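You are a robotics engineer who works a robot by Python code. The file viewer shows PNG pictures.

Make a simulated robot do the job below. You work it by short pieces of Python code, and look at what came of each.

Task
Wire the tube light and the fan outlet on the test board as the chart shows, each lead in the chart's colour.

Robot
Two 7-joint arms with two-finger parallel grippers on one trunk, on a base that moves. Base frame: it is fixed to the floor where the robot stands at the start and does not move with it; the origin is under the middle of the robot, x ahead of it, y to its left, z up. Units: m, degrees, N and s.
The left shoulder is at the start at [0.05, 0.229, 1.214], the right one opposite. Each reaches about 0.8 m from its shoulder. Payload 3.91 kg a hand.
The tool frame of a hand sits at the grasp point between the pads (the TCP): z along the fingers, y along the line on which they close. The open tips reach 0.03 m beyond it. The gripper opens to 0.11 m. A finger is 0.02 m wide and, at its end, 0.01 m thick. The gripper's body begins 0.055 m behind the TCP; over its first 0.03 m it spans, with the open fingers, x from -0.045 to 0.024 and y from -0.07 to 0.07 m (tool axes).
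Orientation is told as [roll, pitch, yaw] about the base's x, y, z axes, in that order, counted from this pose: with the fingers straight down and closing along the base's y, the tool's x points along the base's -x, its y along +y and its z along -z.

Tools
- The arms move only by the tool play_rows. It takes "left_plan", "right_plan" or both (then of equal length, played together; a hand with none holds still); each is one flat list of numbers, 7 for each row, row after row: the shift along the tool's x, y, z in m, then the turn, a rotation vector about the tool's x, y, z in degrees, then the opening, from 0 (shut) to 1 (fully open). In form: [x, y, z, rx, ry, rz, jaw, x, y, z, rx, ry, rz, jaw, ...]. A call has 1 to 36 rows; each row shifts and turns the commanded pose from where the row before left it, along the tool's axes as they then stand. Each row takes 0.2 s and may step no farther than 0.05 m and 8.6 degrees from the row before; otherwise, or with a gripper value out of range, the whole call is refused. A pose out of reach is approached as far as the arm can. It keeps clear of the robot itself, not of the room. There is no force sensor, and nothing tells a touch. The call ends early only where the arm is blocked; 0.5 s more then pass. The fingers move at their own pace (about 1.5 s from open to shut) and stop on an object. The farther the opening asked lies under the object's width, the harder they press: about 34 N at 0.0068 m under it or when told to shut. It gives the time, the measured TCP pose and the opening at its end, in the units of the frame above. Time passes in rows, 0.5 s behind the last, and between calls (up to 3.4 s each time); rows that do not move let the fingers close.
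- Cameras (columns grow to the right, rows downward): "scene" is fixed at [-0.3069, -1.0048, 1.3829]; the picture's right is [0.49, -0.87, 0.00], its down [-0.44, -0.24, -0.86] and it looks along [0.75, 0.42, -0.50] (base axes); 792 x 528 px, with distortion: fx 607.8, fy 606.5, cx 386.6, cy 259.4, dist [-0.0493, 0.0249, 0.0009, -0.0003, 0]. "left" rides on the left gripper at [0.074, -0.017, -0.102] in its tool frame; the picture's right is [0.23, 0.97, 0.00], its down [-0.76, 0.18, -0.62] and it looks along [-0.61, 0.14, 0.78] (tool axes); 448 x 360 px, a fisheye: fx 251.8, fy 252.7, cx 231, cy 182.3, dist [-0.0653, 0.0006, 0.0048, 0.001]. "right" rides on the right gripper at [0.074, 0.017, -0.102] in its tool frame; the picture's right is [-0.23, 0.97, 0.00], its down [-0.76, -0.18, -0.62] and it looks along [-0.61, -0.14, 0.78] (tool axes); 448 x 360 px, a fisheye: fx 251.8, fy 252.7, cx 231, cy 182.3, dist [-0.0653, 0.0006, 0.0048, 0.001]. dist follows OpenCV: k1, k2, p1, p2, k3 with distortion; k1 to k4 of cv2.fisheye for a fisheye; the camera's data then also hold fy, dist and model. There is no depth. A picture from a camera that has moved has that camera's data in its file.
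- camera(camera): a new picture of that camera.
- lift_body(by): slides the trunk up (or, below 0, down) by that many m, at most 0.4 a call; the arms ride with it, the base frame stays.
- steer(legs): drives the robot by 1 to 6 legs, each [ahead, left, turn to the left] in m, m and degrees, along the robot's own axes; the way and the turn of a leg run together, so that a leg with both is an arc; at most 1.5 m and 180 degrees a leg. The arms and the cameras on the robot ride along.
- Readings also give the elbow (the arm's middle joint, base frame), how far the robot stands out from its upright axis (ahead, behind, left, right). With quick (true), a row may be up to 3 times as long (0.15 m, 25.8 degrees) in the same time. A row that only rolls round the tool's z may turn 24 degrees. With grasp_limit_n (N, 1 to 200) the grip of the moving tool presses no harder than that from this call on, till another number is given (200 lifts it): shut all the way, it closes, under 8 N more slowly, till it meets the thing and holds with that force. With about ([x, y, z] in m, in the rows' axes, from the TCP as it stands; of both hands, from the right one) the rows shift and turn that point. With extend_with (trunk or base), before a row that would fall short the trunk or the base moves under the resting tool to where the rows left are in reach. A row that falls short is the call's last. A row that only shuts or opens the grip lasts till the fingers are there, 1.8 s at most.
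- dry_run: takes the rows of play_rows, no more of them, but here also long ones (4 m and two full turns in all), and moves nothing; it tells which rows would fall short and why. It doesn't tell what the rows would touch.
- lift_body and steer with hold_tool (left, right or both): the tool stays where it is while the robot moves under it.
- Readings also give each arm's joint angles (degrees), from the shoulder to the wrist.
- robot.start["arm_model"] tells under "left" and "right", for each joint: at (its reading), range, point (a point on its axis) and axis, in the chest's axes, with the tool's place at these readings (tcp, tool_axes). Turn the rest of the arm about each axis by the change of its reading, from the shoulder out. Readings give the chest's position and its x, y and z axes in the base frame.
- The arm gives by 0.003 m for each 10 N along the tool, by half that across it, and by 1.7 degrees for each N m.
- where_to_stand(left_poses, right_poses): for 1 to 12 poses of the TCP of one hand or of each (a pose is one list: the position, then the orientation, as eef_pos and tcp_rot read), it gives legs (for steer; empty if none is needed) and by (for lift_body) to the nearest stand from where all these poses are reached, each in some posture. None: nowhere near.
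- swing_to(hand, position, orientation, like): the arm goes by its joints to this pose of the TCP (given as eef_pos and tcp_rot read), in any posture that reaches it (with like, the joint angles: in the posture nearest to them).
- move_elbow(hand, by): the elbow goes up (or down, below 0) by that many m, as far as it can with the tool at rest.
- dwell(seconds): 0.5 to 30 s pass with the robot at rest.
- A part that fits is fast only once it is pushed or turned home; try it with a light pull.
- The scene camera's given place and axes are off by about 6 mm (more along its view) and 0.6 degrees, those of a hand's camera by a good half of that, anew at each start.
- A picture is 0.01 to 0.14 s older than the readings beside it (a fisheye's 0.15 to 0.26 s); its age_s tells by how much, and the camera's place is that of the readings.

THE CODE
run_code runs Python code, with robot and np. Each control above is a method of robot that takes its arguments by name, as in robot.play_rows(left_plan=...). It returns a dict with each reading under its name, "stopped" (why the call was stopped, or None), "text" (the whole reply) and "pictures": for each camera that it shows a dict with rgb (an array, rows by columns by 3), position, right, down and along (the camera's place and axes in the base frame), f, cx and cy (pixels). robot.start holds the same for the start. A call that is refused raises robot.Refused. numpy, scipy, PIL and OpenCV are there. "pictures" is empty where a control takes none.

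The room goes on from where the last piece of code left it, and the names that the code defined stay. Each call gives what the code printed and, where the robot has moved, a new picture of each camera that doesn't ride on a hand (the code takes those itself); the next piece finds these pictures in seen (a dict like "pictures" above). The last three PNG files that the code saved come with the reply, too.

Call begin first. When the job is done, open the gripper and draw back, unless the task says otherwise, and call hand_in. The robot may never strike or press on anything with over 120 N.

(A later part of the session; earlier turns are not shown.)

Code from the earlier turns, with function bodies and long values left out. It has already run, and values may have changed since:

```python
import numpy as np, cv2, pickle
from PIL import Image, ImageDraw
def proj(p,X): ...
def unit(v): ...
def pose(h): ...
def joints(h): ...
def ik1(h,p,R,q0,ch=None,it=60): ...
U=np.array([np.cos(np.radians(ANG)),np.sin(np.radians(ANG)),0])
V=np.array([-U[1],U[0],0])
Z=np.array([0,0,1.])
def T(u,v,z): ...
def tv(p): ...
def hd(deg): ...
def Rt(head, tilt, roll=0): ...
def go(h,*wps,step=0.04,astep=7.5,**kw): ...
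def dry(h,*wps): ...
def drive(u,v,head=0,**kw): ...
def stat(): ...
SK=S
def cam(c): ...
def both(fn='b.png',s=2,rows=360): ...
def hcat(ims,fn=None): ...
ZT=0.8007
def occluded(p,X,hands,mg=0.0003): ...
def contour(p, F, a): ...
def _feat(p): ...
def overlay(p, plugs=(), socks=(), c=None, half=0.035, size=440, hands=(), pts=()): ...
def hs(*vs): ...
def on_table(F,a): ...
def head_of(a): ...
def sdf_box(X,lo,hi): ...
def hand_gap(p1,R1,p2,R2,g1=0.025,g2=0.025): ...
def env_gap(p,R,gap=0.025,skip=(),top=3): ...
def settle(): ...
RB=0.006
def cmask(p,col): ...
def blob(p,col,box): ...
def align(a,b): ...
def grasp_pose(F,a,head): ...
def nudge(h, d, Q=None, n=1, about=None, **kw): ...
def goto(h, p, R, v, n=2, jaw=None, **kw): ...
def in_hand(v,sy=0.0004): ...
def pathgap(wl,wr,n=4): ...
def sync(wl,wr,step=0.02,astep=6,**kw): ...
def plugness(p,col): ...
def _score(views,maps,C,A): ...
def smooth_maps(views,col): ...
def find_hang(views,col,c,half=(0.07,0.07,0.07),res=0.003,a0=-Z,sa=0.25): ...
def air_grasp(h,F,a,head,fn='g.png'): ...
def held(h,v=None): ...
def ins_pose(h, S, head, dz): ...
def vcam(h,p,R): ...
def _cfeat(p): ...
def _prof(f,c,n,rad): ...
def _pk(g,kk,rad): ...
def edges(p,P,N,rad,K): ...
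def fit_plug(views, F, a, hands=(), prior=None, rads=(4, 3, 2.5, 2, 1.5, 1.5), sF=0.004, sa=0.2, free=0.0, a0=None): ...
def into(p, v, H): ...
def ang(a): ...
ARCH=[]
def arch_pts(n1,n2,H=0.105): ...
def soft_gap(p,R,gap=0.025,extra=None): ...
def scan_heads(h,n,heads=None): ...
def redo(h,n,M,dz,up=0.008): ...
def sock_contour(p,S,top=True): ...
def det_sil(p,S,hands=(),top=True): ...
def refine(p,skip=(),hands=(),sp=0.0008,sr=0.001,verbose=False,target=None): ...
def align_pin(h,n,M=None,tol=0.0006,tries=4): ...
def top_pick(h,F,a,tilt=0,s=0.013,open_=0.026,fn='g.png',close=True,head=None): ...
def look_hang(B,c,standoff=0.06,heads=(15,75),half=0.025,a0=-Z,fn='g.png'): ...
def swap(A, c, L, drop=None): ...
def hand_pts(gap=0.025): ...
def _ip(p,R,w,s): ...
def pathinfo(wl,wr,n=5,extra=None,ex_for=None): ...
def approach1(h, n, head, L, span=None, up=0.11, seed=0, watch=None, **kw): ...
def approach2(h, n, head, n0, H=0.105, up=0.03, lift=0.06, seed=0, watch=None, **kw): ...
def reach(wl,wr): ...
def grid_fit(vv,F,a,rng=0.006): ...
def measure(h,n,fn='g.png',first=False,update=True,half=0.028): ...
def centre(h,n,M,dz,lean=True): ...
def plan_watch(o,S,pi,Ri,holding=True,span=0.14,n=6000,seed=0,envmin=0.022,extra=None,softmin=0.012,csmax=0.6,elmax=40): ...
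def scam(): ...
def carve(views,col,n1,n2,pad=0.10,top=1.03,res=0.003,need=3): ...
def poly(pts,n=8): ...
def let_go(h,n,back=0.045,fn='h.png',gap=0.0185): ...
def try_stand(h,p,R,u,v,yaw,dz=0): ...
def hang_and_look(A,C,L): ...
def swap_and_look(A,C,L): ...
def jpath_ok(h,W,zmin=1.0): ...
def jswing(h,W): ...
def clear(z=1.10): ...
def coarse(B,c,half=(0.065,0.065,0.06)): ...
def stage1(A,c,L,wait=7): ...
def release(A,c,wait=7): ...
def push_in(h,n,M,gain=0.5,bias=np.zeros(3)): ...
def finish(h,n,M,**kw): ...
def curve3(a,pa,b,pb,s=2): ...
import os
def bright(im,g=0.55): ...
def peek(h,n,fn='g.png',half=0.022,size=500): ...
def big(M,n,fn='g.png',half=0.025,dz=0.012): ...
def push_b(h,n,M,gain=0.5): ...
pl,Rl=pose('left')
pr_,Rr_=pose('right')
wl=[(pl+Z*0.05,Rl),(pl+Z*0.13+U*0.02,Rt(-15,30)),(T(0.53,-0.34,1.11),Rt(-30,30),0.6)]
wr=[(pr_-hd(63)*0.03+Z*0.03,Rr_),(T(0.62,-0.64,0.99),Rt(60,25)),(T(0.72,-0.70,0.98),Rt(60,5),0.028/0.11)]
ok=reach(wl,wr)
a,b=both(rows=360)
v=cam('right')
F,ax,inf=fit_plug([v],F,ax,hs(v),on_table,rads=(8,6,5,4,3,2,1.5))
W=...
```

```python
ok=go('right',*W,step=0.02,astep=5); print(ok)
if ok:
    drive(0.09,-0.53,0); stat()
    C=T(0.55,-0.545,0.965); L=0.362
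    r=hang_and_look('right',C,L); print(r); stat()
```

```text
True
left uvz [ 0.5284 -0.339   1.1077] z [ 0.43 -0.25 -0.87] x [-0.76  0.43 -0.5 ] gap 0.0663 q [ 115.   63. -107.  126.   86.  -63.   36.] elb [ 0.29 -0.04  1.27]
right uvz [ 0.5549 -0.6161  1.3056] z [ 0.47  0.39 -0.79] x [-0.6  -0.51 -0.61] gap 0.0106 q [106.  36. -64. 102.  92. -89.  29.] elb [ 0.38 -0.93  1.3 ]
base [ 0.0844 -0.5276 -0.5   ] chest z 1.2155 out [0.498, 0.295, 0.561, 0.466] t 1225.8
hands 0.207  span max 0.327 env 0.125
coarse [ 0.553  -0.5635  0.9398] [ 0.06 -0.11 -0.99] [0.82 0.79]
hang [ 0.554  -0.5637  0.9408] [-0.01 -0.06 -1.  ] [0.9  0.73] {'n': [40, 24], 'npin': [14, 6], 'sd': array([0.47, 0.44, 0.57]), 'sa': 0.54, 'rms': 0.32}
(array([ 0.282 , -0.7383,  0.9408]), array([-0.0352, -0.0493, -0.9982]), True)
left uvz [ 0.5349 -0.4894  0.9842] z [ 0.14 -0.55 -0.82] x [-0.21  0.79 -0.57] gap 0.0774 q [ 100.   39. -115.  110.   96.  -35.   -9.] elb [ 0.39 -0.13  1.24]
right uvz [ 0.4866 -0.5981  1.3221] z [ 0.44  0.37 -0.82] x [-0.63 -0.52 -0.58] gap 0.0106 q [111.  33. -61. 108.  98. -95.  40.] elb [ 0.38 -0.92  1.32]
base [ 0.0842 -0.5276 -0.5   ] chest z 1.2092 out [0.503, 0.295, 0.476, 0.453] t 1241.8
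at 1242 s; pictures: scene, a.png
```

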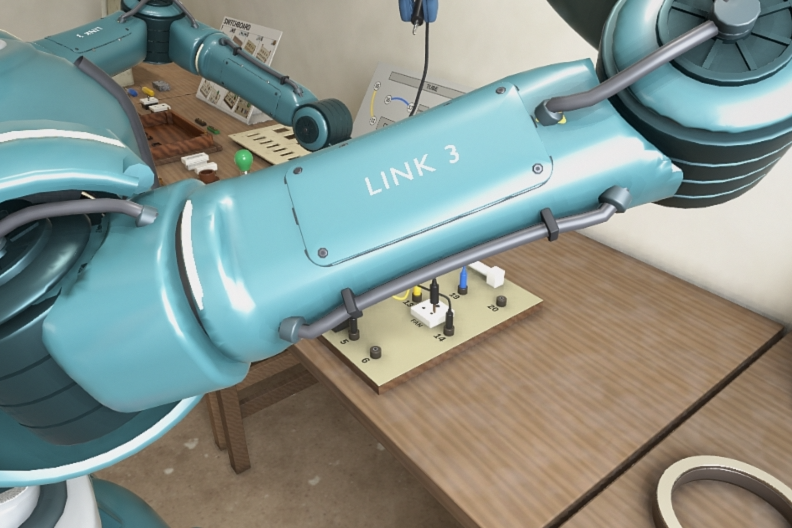

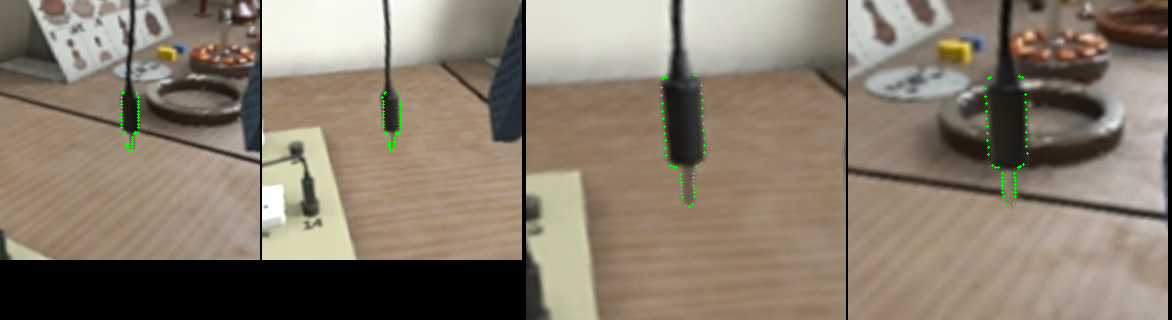

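```python
F,ax,ok=r
ok=air_grasp('left',F,ax,-45); print(ok)
if ok:
    L=0.365; C2=T(0.58,-0.55,0.99)
    r=swap_and_look('right',C2,L); print(r)
stat()
```

```text
gap to other hand 0.130 [(0.0994, 14)]
err [-2.6  0.7 -2.4] gap 0.0107 held (array([ 0.0073, -0.    ,  0.039 ]), array([ 0.5705, -0.    ,  0.8213]))
True
hands 0.081  span max 0.306 env 0.116
coarse [ 0.5495 -0.5481  0.9517] [-0.09  0.4  -0.91] [0.88 0.87]
hang [ 0.5496 -0.5493  0.9531] [-0.11  0.39 -0.92] [0.96 0.96] {'n': [36, 27], 'npin': [6, 4], 'sd': array([0.47, 0.4 , 0.32]), 'sa': 0.51, 'rms': 0.29}
(array([ 0.2837, -0.7234,  0.9531]), array([ 0.0583,  0.3966, -0.9162]), True)
left uvz [ 0.5554 -0.5061  1.2995] z [ 0.4  -0.41 -0.82] x [-0.58  0.58 -0.57] gap 0.0107 q [128.  31. -93.  96. 110. -70.  25.] elb [ 0.36 -0.16  1.38]
right uvz [ 0.5288 -0.6224  0.9956] z [ 0.15  0.56 -0.82] x [-0.22 -0.79 -0.58] gap 0.0773 q [ 83.  49. -93. 112.  92. -50. -15.] elb [ 0.35 -0.98  1.19]
base [ 0.0842 -0.5276 -0.5   ] chest z 1.2131 out [0.5, 0.295, 0.432, 0.511] t 1268.2
at 1268 s; pictures: scene, g.png, a.png
```

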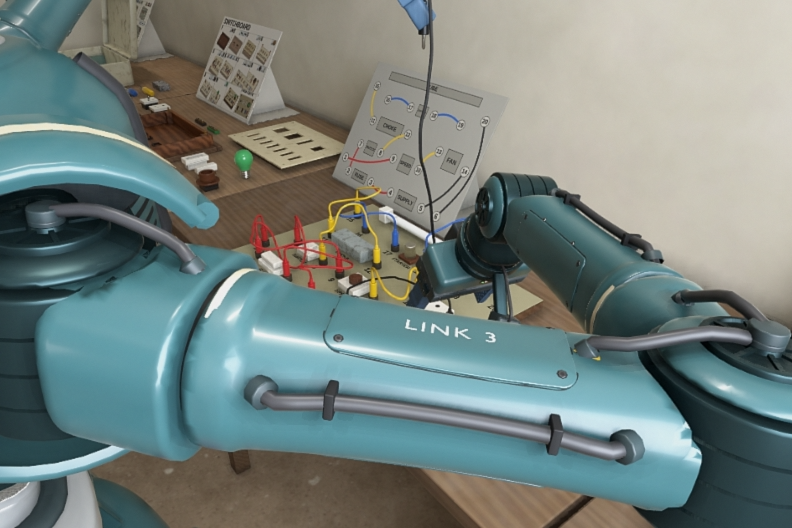

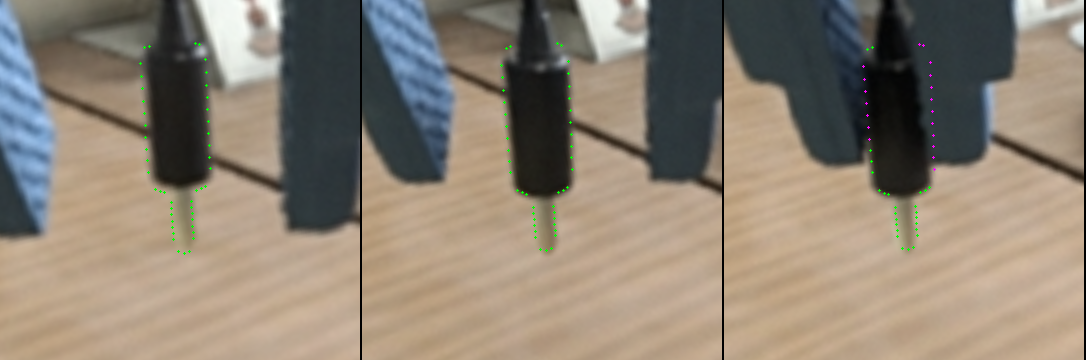

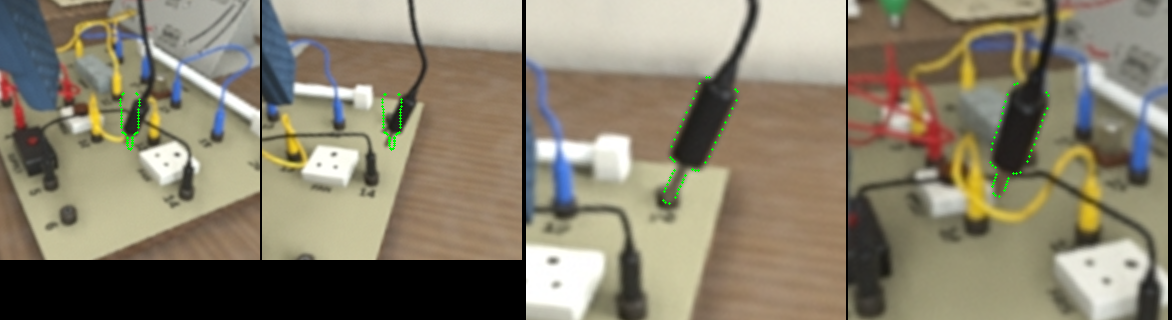

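```python
F,ax,ok=r
pg,Rg=grasp_pose(F,ax,35); print(ik1('right',pg,Rg,joints('right')))
print(air_grasp('right',F,ax,35)); stat()
print(len(ARCH),[ (tv(x).min(0).round(2),tv(x).max(0).round(2)) for x in ARCH])
print({n:tv(SK[n]).round(3) for n in (5,6,10,13,14,18,19,20)})
```

```text
(array([ 75.1179,  44.7902, -92.5683, 116.6529,  57.4633, -37.5788,  53.9536]), np.float64(8.012549367912999e-05), array([-0.0586, -1.0313,  1.1521]))
gap to other hand 0.180 [(0.1175, 14)]
err [-1.8  0.2  0.4] gap 0.0103 held (array([0.0077, 0.    , 0.0374]), array([0.5751, 0.    , 0.8181]))
True
left uvz [ 0.5554 -0.5061  1.2995] z [ 0.4  -0.41 -0.82] x [-0.58  0.58 -0.57] gap 0.0107 q [129.  31. -94.  96. 111. -70.  24.] elb [ 0.36 -0.16  1.38]
right uvz [ 0.5412 -0.5721  0.9833] z [ 0.39  0.63 -0.67] x [-0.73 -0.23 -0.64] gap 0.0103 q [ 73.  45. -90. 116.  59. -39.  51.] elb [ 0.35 -0.97  1.14]
base [ 0.0842 -0.5276 -0.5   ] chest z 1.2091 out [0.5, 0.295, 0.432, 0.493] t 1273.6
8 [(array([ 0.66, -0.25,  0.86]), array([ 0.73, -0.15,  0.92])), (array([ 0.73, -0.43,  0.87]), array([ 0.73, -0.34,  0.97])), (array([ 0.66, -0.19,  0.86]), array([ 0.75, -0.09,  0.94])), (array([ 0.6 , -0.28,  0.86]), array([ 0.68, -0.21,  0.94])), (array([ 0.58, -0.46,  0.86]), array([ 0.66, -0.36,  0.93])), (array([ 0.51, -0.21,  0.84]), array([ 0.6 , -0.11,  0.9 ])), (array([ 0.49, -0.26,  0.85]), array([ 0.59, -0.08,  0.89])), (array([ 0.52, -0.31,  0.86]), array([ 0.57, -0.22,  0.9 ]))]
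{5: array([ 0.517, -0.425,  0.831]), 6: array([ 0.517, -0.48 ,  0.831]), 10: array([ 0.596, -0.364,  0.831]), 13: array([ 0.657, -0.404,  0.831]), 14: array([ 0.637, -0.504,  0.831]), 18: array([ 0.731, -0.338,  0.831]), 19: array([ 0.732, -0.433,  0.831]), 20: array([ 0.757, -0.498,  0.831])}
at 1274 s; pictures: scene, g.png
```

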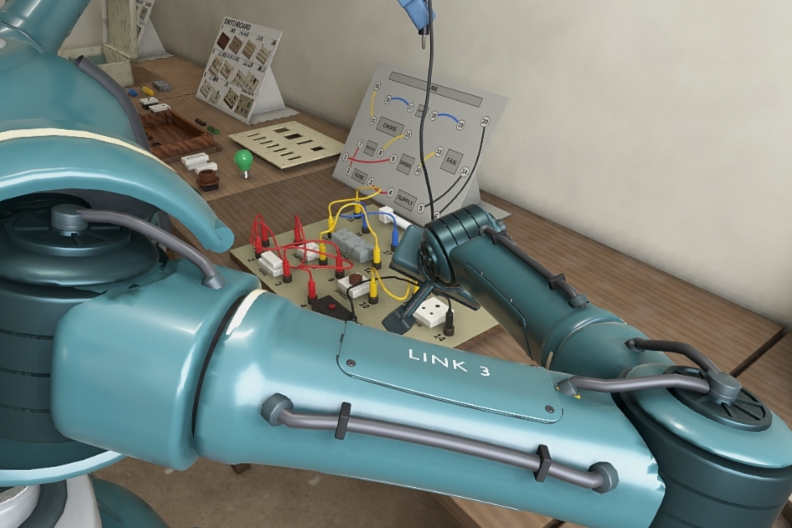

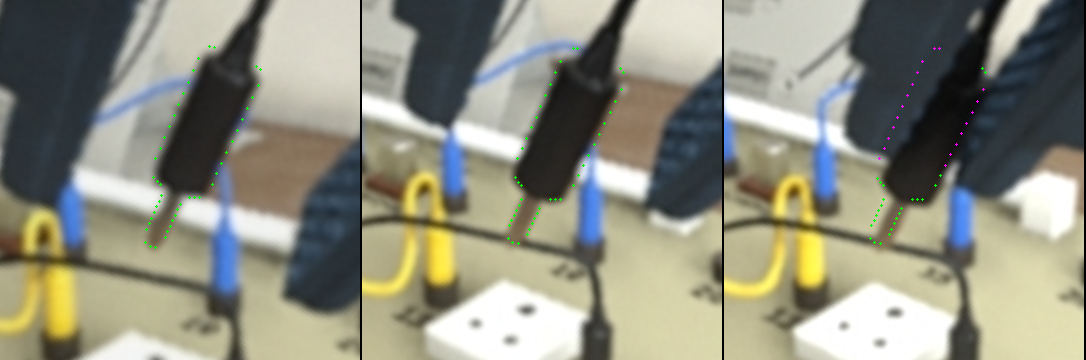

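```python
def pl_(pts): 
    P=np.array([T(*p) for p in pts]); return np.concatenate([np.linspace(x,y,8) for x,y in zip(P[:-1],P[1:])])
ARCH[4]=pl_([(0.657,-0.404,0.87),(0.65,-0.42,0.90),(0.61,-0.45,0.865),(0.59,-0.39,0.905),(0.596,-0.364,0.87)])
ARCH.append(pl_([(0.637,-0.504,0.87),(0.64,-0.495,0.89),(0.65,-0.41,0.885),(0.63,-0.34,0.875),(0.56,-0.35,0.875),(0.52,-0.41,0.895),(0.517,-0.425,0.87)]))
drive(0.16,-0.55,0); stat()
scan_heads('right',20,[60,70,80,90,100])
for hh in (80,90):
    pi,Ri=ins_pose('right',SK[20],hh,0.013)
    for sd in (0,1): rw=plan_watch('left',SK[20],pi,Ri,True,0.2,seed=sd,softmin=0.02,n=12000)
```

```text
left uvz [ 0.6295 -0.5295  1.2997] z [ 0.4  -0.41 -0.82] x [-0.58  0.58 -0.58] gap 0.0107 q [129.  31. -94.  96. 111. -70.  24.] elb [ 0.43 -0.19  1.38]
right uvz [ 0.6159 -0.5957  0.9828] z [ 0.39  0.63 -0.67] x [-0.73 -0.23 -0.64] gap 0.0102 q [ 73.  45. -90. 116.  59. -39.  51.] elb [ 0.43 -0.99  1.14]
base [ 0.1612 -0.5563 -0.6   ] chest z 1.2091 out [0.5, 0.295, 0.432, 0.493] t 1275.2
60 [(0.0262, 'tube'), (0.03, 14)] soft 0.035 ik True 32.0
70 [(0.0257, 'tube'), (0.0352, 'table')] soft 0.047 ik True 30.0
80 [(0.0217, 'tube'), (0.0352, 'table')] soft 0.054 ik True 27.0
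90 [(0.018, 'tube'), (0.0352, 'table')] soft 0.057 ik True 20.0
100 [(0.0149, 'tube'), (0.0352, 'table')] soft 0.061 ik False 11.0
watch [ 0.682 -0.403  0.912] head 15 tilt 44 D 0.225 el 27 cos 0.07
watch [ 0.603 -0.537  0.914] head -63 tilt 40 D 0.261 el 26 cos 0.02
watch [ 0.682 -0.403  0.912] head 15 tilt 44 D 0.225 el 27 cos 0.11
watch [ 0.603 -0.537  0.914] head -63 tilt 40 D 0.261 el 26 cos 0.15
at 1275 s; pictures: scene
```

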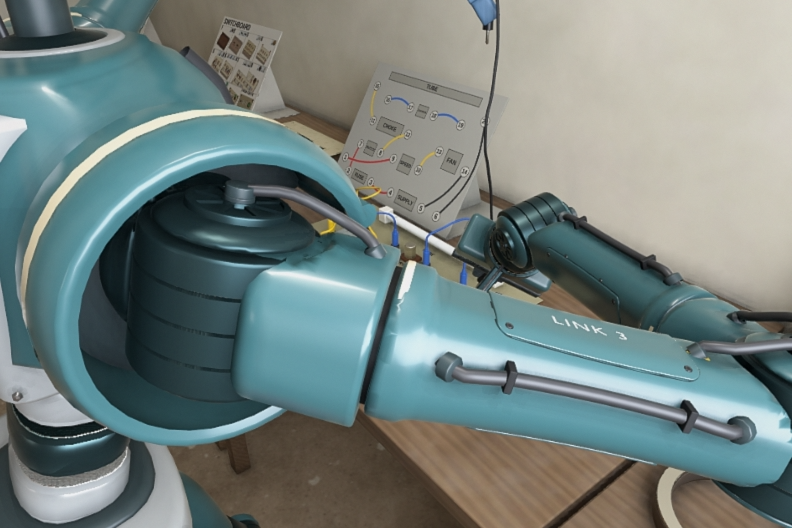

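```python
pi,Ri=ins_pose('right',SK[20],85,0.013); S=SK[20]; pts=np.array([S,S+Z*0.012,S+Z*0.028]); out=[]
ci=vcam('right',pi,Ri)['position']; di=unit((S-ci)*[1,1,0]); AP=np.concatenate(ARCH)
for hh in (-50,-40,-30,-20,-10,0):
  for tl in (35,42,50):
    for u_ in (0.60,0.62,0.64,0.66):
      for v_ in (-0.55,-0.57,-0.59):
        for z_ in (0.90,0.92,0.94):
            p=T(u_,v_,z_); R=Rt(hh,tl); vc=vcam('left',p,R); d=S-vc['position']; D=np.linalg.norm(d); el=np.degrees(np.arcsin(-d[2]/D)); uv=proj(vc,pts)
            if el<19 or occluded(vc,pts,[(p,R,0.016)],0.007).any() or occluded(vc,pts[:2],[(pi,Ri,0.012)],0.001).any() or uv[:,0].max()>400: continue
            los=np.concatenate([X+np.linspace(0.012,0.2,40)[:,None]*unit(vc['position']-X) for X in [S-Z*0.012]+list(pts)])
            c14=sdf_box(tv(los),[0.63,-0.511,0.7],[0.644,-0.497,0.87]).min(); ca=np.linalg.norm(los[:,None]-AP[None],axis=2).min()
            if min(c14,ca)<0.005: continue
            out.append((round(D,3),hh,tl,u_,v_,z_,round(el),round(abs(unit(d*[1,1,0])@di),2),uv[0].round(),round(min(c14,ca),3)))
out.sort(key=lambda t:t[0]); k=0
for o in out:
    p=T(*o[3:6]); R=Rt(o[1],o[2]); g=min(hand_gap(p,R,pi,Ri),hand_gap(p,R,pi-Z*0.025,Ri),hand_gap(p,R,pi+Z*0.03,Ri))
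    if g<0.028: continue
    eg=env_gap(p,R,0.012)[0]; sg_=soft_gap(p,R,0.012)
    if eg[0]<0.022 or sg_<0.02: continue
    q,e,el=ik1('left',p,R,joints('left'))
    print(o,round(g,3),eg,round(sg_,3),q.round(),round(e,4)); k+=1
    if k>14: break
```

```text
(np.float64(0.263), -40, 42, 0.62, -0.55, 0.9, 22, np.float64(0.14), array([349., 143.]), np.float64(0.006)) 0.032 (0.0227, 14) 0.025 [  86.   27. -119.  111.   28.  -43.   79.] 0.0
(np.float64(0.271), -50, 50, 0.6, -0.57, 0.92, 21, np.float64(0.15), array([396., 120.]), np.float64(0.005)) 0.045 (0.0331, 5) 0.029 [  81.   32. -113.  115.   18.  -38.   72.] 0.0
(np.float64(0.271), -40, 42, 0.62, -0.59, 0.92, 25, np.float64(0.3), array([383., 126.]), np.float64(0.008)) 0.033 (0.0626, 5) 0.057 [  90.   20. -119.  109.   32.  -45.   82.] 0.0
(np.float64(0.275), -30, 42, 0.62, -0.59, 0.9, 21, np.float64(0.37), array([362., 148.]), np.float64(0.006)) 0.037 (0.054, 14) 0.048 [  89.   15. -121.  107.   29.  -53.   95.] 0.0
(np.float64(0.278), -30, 35, 0.62, -0.59, 0.9, 24, np.float64(0.38), array([358., 158.]), np.float64(0.008)) 0.037 (0.0571, 14) 0.051 [  94.   12. -124.  104.   42.  -49.   90.] 0.0001
(np.float64(0.279), -50, 50, 0.6, -0.57, 0.94, 25, np.float64(0.15), array([395., 102.]), np.float64(0.006)) 0.043 (0.0511, 5) 0.044 [  84.   32. -113.  117.   22.  -39.   72.] 0.0
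(np.float64(0.281), -40, 42, 0.6, -0.55, 0.9, 20, np.float64(0.15), array([350., 150.]), np.float64(0.005)) 0.049 (0.0273, 5) 0.021 [  86.   27. -119.  115.   25.  -46.   82.] 0.0
(np.float64(0.282), -20, 42, 0.62, -0.57, 0.9, 20, np.float64(0.37), array([323., 149.]), np.float64(0.006)) 0.032 (0.0384, 14) 0.048 [  91.   14. -123.  109.   30.  -60.  105.] 0.0
(np.float64(0.283), -30, 42, 0.62, -0.59, 0.92, 24, np.float64(0.37), array([362., 131.]), np.float64(0.008)) 0.03 (0.0656, 14) 0.063 [  92.   15. -121.  109.   32.  -53.   95.] 0.0
(np.float64(0.284), -40, 50, 0.6, -0.55, 0.92, 20, np.float64(0.14), array([356., 120.]), np.float64(0.006)) 0.044 (0.0279, 5) 0.021 [  82.   32. -116.  118.   13.  -48.   85.] 0.0001
(np.float64(0.284), -20, 35, 0.62, -0.57, 0.9, 23, np.float64(0.38), array([319., 162.]), np.float64(0.007)) 0.035 (0.0387, 14) 0.049 [  95.   11. -125.  106.   42.  -55.  101.] 0.0
(np.float64(0.285), -20, 42, 0.62, -0.59, 0.9, 20, np.float64(0.44), array([339., 151.]), np.float64(0.014)) 0.036 (0.057, 14) 0.059 [  91.   10. -123.  106.   31.  -60.  106.] 0.0
(np.float64(0.286), -30, 35, 0.62, -0.59, 0.92, 27, np.float64(0.38), array([357., 142.]), np.float64(0.014)) 0.032 (0.0656, 14) 0.068 [  97.   12. -123.  106.   45.  -49.   90.] 0.0
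(np.float64(0.287), -20, 35, 0.62, -0.59, 0.9, 23, np.float64(0.45), array([336., 163.]), np.float64(0.015)) 0.039 (0.057, 14) 0.061 [  95.    7. -125.  103.   44.  -54.  102.] 0.0
(np.float64(0.288), -10, 50, 0.62, -0.55, 0.92, 20, np.float64(0.37), array([290., 113.]), np.float64(0.006)) 0.032 (0.0309, 14) 0.039 [  91.   13. -124.  113.   23.  -73.  117.] 0.0001
at 1275 s; pictures: none, as the robot has not moved
```

```python
ok=approach1('right',20,85,L,watch=(T(0.62,-0.59,0.90),Rt(-30,35))); print(ok); stat()
if ok: M=measure('right',20,None,first=True); big(M,20); both(rows=300)
```

```text
{'hands': np.float64(0.01), 'span': np.float64(0.288), 'env': np.float64(0.031), 'softL': np.float64(0.051), 'softR': np.float64(0.054)}
False
left uvz [ 0.6295 -0.5295  1.2997] z [ 0.4  -0.41 -0.82] x [-0.58  0.58 -0.58] gap 0.0107 q [129.  31. -94.  96. 111. -70.  24.] elb [ 0.43 -0.19  1.38]
right uvz [ 0.6159 -0.5957  0.9828] z [ 0.39  0.63 -0.67] x [-0.73 -0.23 -0.64] gap 0.0102 q [ 73.  45. -90. 116.  59. -39.  51.] elb [ 0.43 -0.99  1.14]
base [ 0.1612 -0.5563 -0.6   ] chest z 1.2091 out [0.5, 0.295, 0.432, 0.493] t 1275.2
at 1275 s; pictures: none, as the robot has not moved
```

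```python
pi,Ri=ins_pose('right',SK[20],85,0.013); rw=(T(0.62,-0.59,0.90),Rt(-30,35))
wl=[(T(0.60,-0.49,1.23),Rt(-42,35)),(T(0.58,-0.48,1.13),Rt(-38,35)),(T(0.585,-0.52,1.03),Rt(-34,35)),(T(0.605,-0.575,0.96),rw[1]),rw]
wr=[(T(0.68,-0.60,0.99),Rt(55,40)),(T(0.74,-0.57,0.99),Rt(75,35)),(pi+Z*0.08-V*0.03,Ri),(pi+Z*0.04,Ri),(pi,Ri)]
g=pathinfo(wl,wr); print(g); ok=reach(wl,wr); print(ok)
if ok and g['hands']>0.025 and g['span']<0.31:
    ok=sync(wl,wr); settle(); stat()
    if ok: M=measure('right',20,None,first=True); big(M,20); both(rows=300)
```

```text
{'hands': np.float64(0.038), 'span': np.float64(0.304), 'env': np.float64(0.031), 'softL': np.float64(0.051), 'softR': np.float64(0.054)}
True
left uvz [ 0.6195 -0.5907  0.8989] z [ 0.49 -0.29 -0.82] x [-0.71  0.41 -0.57] gap 0.0107 q [  87.   15. -117.  104.   41.  -53.   84.] elb [ 0.52 -0.27  1.19]
right uvz [ 0.7567 -0.5136  0.8966] z [ 0.05  0.57 -0.82] x [-0.07 -0.81 -0.58] gap 0.0102 q [ 72.   3. -86.  40. 106. -57. -60.] elb [ 0.5  -0.78  1.12]
base [ 0.1615 -0.5564 -0.6   ] chest z 1.2144 out [0.65, 0.295, 0.353, 0.295] t 1281.5
tip [ 1.21 -2.23 13.14] lean [-0.1 -0.7] n [14, 22] [8, 14] 0.22 sock [0.08, 0.02] [0.01] held [ 9.  -0.3 36.7] 35.7
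at 1281 s; pictures: scene, g.png, b.png
```

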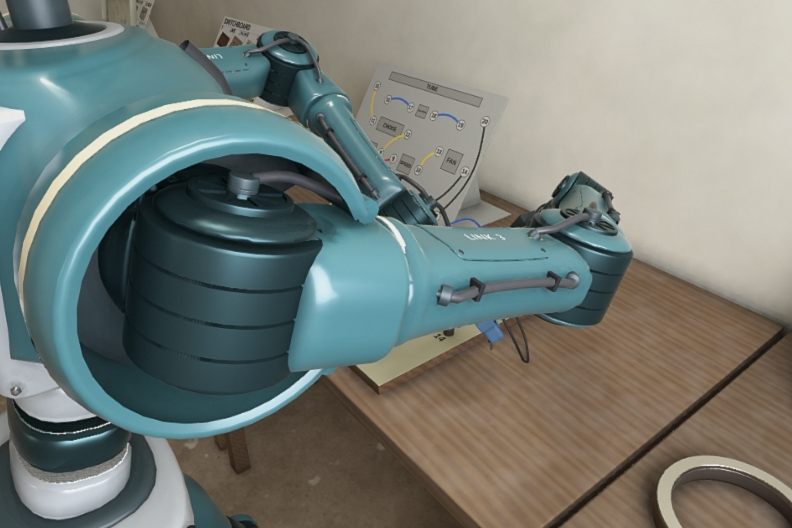

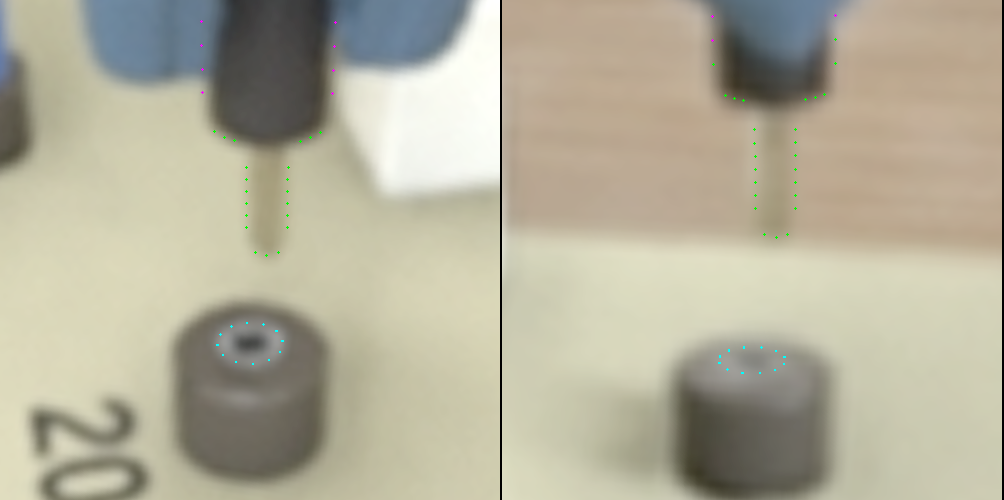

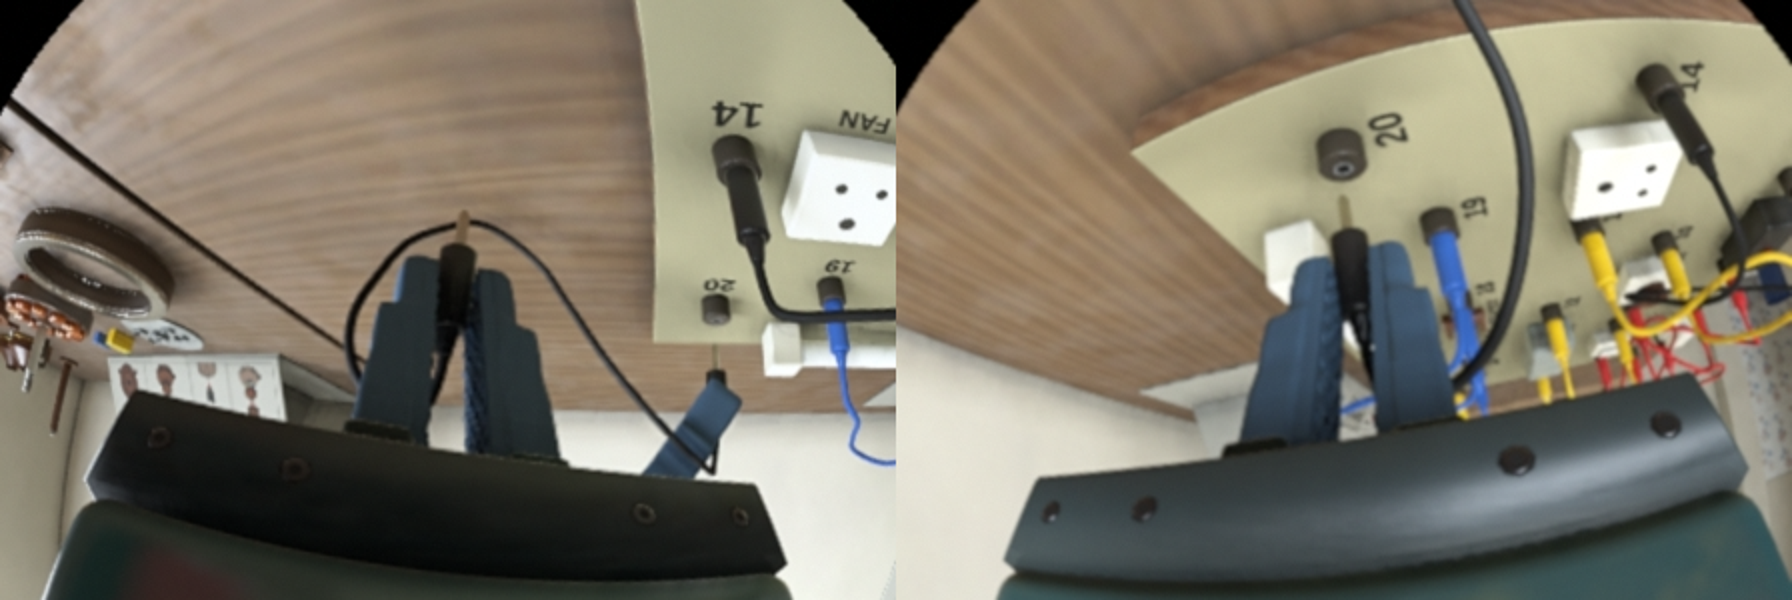

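```python
p,R=pose('right'); t=dry('right',(p-Z*0.045,R,None,5)); print(t[:300]); print(ik1('right',p-Z*0.04,R,joints('right')))
if 'every row' in t:
    M=align_pin('right',20,M); big(M,20,half=0.018,dz=0.008); os.remove('a.png'); stat()
```

```text
every row is in reach
(array([ 67.9453,  -0.8481, -84.8367,  31.4713, 106.9572, -55.7715, -66.6721]), np.float64(4.4630538952130454e-05), array([ 0.1496, -0.8974,  1.0998]))
tip [0.46 0.65 6.05] lean [-0.  0.] n [16, 22] [10, 14] 0.2 sock [0.07, 0.05] [0.01] held [ 8.7 -0.4 37. ] 35.0
tip [-0.15 -0.58  3.91] lean [ 0.1 -0. ] n [18, 22] [12, 14] 0.19 sock [0.08, 0.08] [0.01] held [ 8.9 -0.4 36.7] 35.1
tip [-0.47  0.4   2.95] lean [0.1 0.1] n [16, 22] [10, 14] 0.19 sock [0.04, 0.03] [0.01] held [ 8.8 -0.4 36.8] 34.9
tip [ 0.32 -0.42  3.62] lean [0.1 0.3] n [18, 21] [12, 14] 0.18 sock [0.1, 0.09] [0.01] held [ 9.  -0.4 36.4] 34.8
left uvz [ 0.6196 -0.5906  0.8989] z [ 0.49 -0.29 -0.82] x [-0.71  0.41 -0.57] gap 0.0107 q [  87.   15. -117.  104.   41.  -53.   84.] elb [ 0.52 -0.27  1.19]
right uvz [ 0.7558 -0.5117  0.8863] z [ 0.05  0.57 -0.82] x [-0.07 -0.81 -0.58] gap 0.0102 q [ 70.   2. -85.  39. 105. -57. -61.] elb [ 0.5  -0.78  1.11]
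base [ 0.1615 -0.5564 -0.6   ] chest z 1.2144 out [0.649, 0.295, 0.353, 0.295] t 1287.5
at 1288 s; pictures: scene, g.png
```

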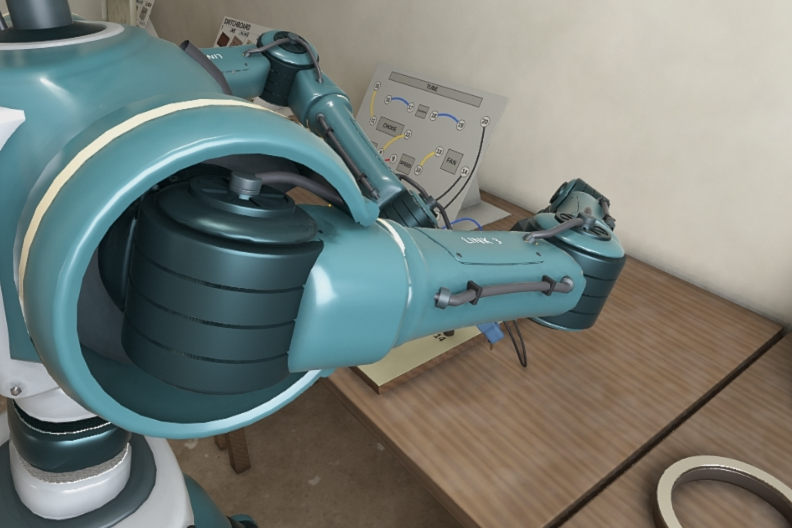

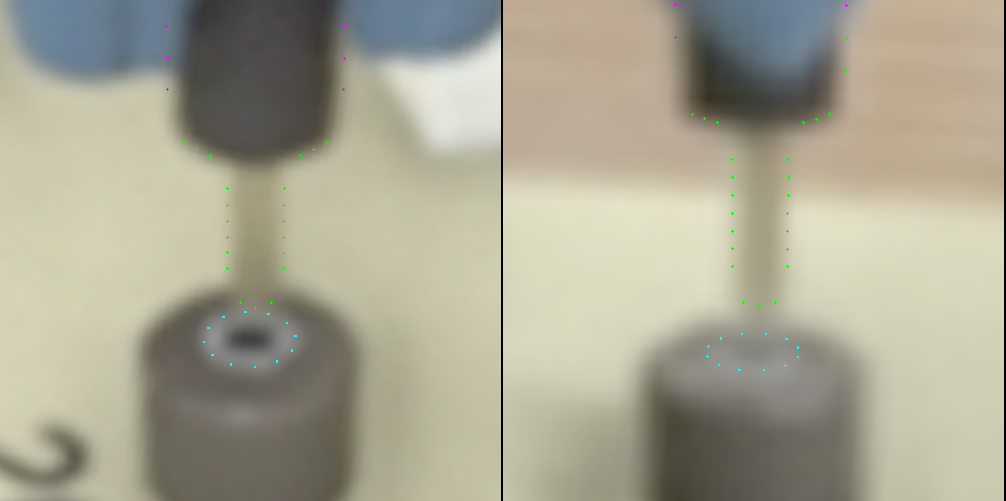

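```python
print(push_b('right',20,M,gain=0.6)); stat()
```

```text
tip [ 0.13  0.4  -3.02] lean [-0.2  0.5] n [14, 19] [8, 12] 0.23 sock [0.03] [0.05] held [ 8.6 -0.4 37. ] 34.6
tip by hand [  0.11   0.14 -15.73] [0.  0.5]
tip by hand [  0.15   0.32 -15.76] [0.3 0.8]
lag mm 8.4
tip by hand [  0.11   0.4  -15.91] [-0.   0.4]
True
left uvz [ 0.6192 -0.5907  0.8977] z [ 0.5  -0.28 -0.82] x [-0.71  0.41 -0.57] gap 0.0107 q [  87.   15. -117.  104.   41.  -53.   84.] elb [ 0.52 -0.27  1.19]
right uvz [ 0.7565 -0.5118  0.8672] z [ 0.04  0.57 -0.82] x [-0.07 -0.81 -0.58] gap 0.0102 q [ 68.   0. -84.  34. 105. -56. -64.] elb [ 0.5  -0.77  1.1 ]
base [ 0.1615 -0.5564 -0.6   ] chest z 1.2146 out [0.649, 0.295, 0.353, 0.295] t 1295.5
at 1296 s; pictures: scene, a.png, g.png
```

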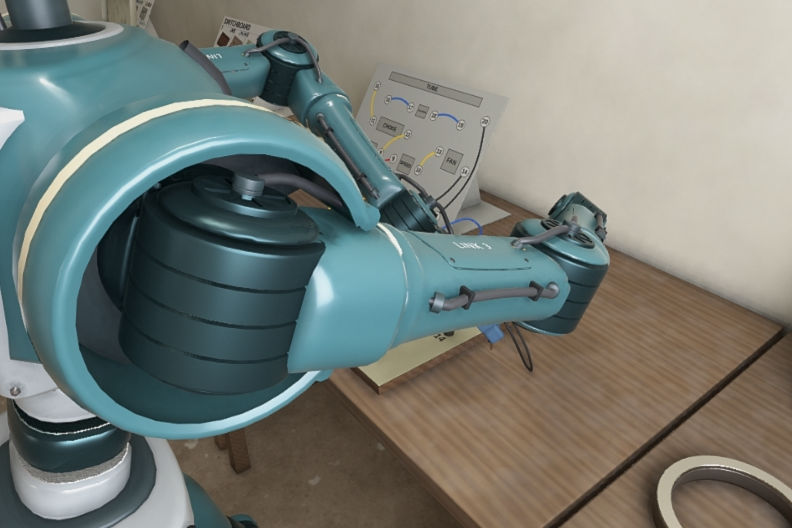

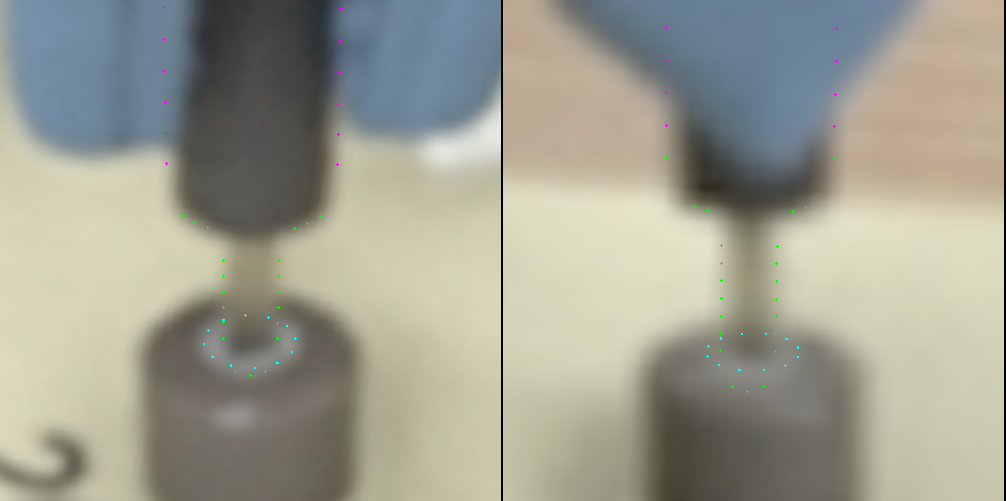

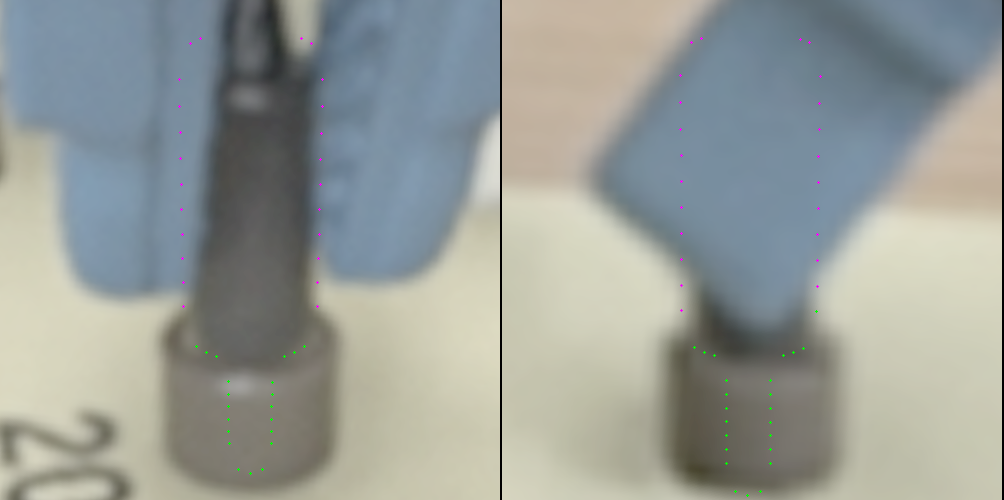

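```python
go('left',(T(0.58,-0.57,0.95),Rt(-20,35)),(T(0.565,-0.545,0.96),Rt(-10,35)),step=0.02); settle()
both('a.png',rows=300)
```

```text
at 1298 s; pictures: scene, a.png
```

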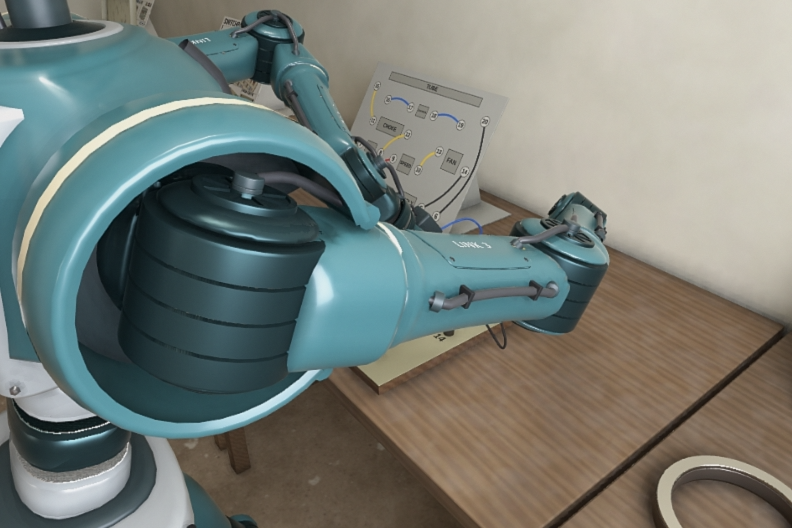

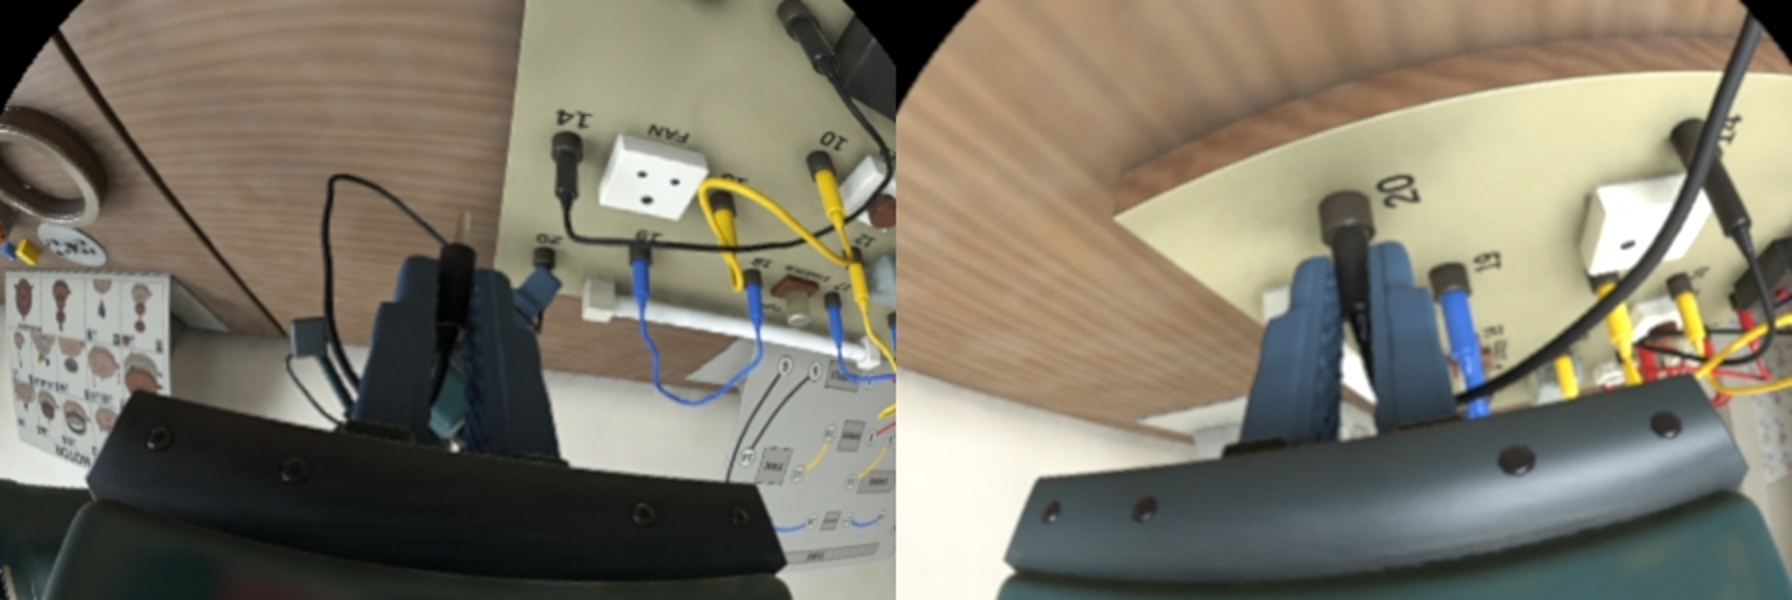

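```python
let_go('right',20); a,b=both(rows=300); H=hs(a,b); a=refine(a,hands=H); b=refine(b,hands=H)
hcat([bright(overlay(x,[(SK[20]-Z*0.0006,-Z)],c=SK[20]+Z*0.015,half=0.028,hands=H,size=500)) for x in(a,b)],'g.png'); os.remove('h.png'); stat()
```

```text
seated 20 [ 0.  -0.3 -1.1] [-0.1  0. ] [29, 27]
left uvz [ 0.5663 -0.5444  0.9639] z [ 0.57 -0.11 -0.82] x [-0.8   0.15 -0.58] gap 0.0107 q [  91.   19. -112.  122.   43.  -77.  105.] elb [ 0.52 -0.25  1.22]
right uvz [ 0.7512 -0.5611  0.9026] z [ 0.04  0.57 -0.82] x [-0.07 -0.82 -0.58] gap 0.0305 q [ 71.  13. -86.  51. 106. -57. -59.] elb [ 0.5  -0.84  1.12]
base [ 0.1615 -0.5564 -0.6   ] chest z 1.2206 out [0.644, 0.295, 0.376, 0.342] t 1301.2
at 1301 s; pictures: scene, b.png, g.png
```

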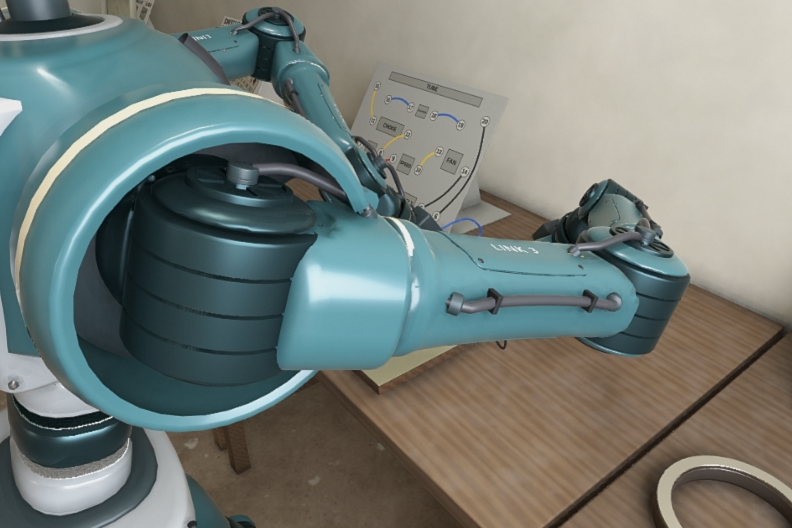

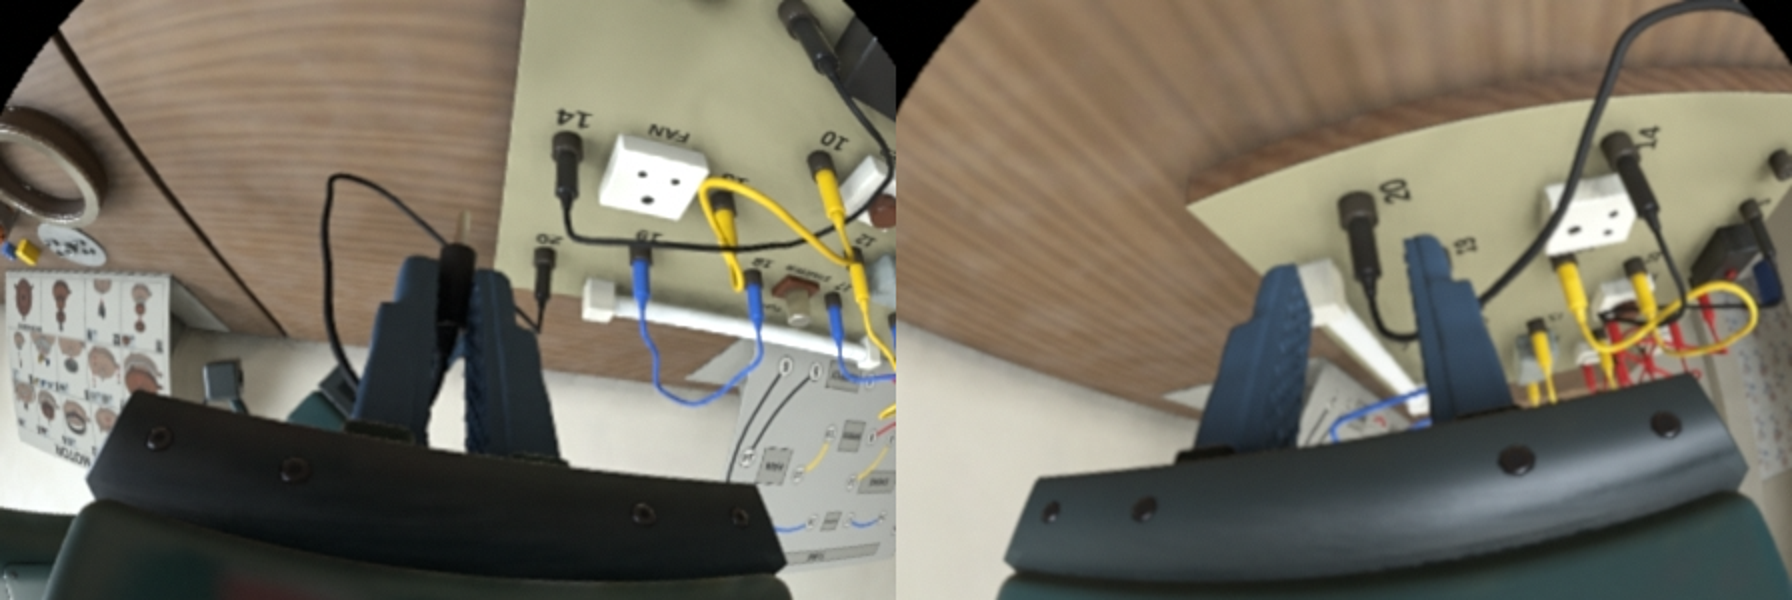

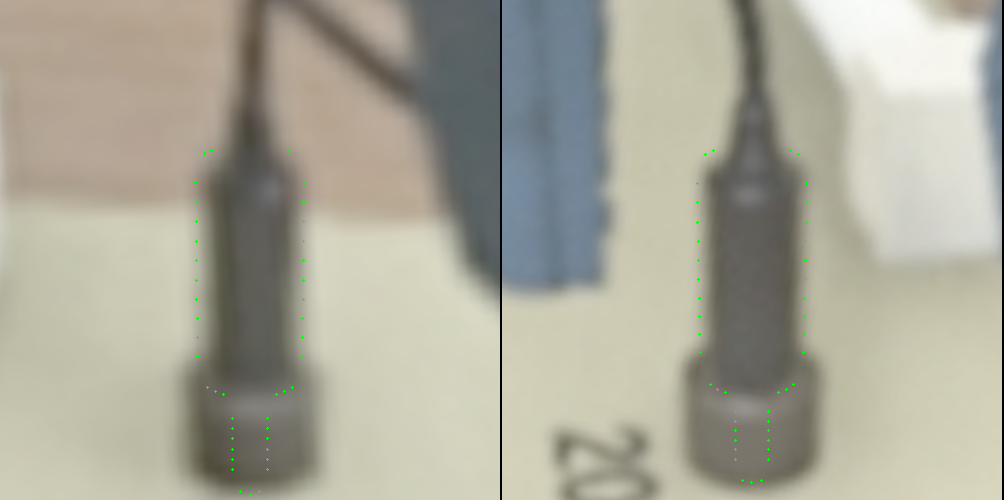

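```python
po,Ro=pose('right')
W=[(T(0.755,-0.62,0.95),Ro),(T(0.73,-0.70,0.99),Rt(75,35)),(T(0.65,-0.72,0.99),Rt(65,35))]
pl,Rl=pose('left'); print(pathinfo([(pl,Rl)]*3,W))
ok=go('right',*W,step=0.03); print(ok)
if ok: r=drive(0.08,-0.53,0,hold_tool='both'); print(r['stopped'])
stat(); both(rows=300)
scan_heads('left',6,[-15,0,15,30])
```

```text
{'hands': np.float64(0.097), 'span': np.float64(0.212), 'env': np.float64(0.046), 'softL': np.float64(0.08), 'softR': np.float64(0.109)}
True
None
left uvz [ 0.5678 -0.545   0.9633] z [ 0.57 -0.11 -0.82] x [-0.8   0.15 -0.58] gap 0.0107 q [  91.   15. -109.  104.   49.  -68.   92.] elb [ 0.44 -0.24  1.21]
right uvz [ 0.6504 -0.7186  0.9883] z [ 0.25  0.52 -0.82] x [-0.35 -0.74 -0.58] gap 0.0305 q [ 78.  47. -85.  83. 102. -55. -37.] elb [ 0.34 -0.97  1.17]
base [ 0.0833 -0.5278 -0.4   ] chest z 1.2174 out [0.617, 0.295, 0.351, 0.506] t 1306.1
15 [(0.0231, 5), (0.0362, 'table')] soft 0.030 ik True 30.0
0 [(0.0202, 5), (0.0362, 'table')] soft 0.025 ik True 28.0
-15 [(0.017, 5), (0.0362, 'table')] soft 0.023 ik True 26.0
-30 [(0.01, 5), (0.0362, 'table')] soft 0.017 ik True 24.0
at 1306 s; pictures: scene, b.png
```

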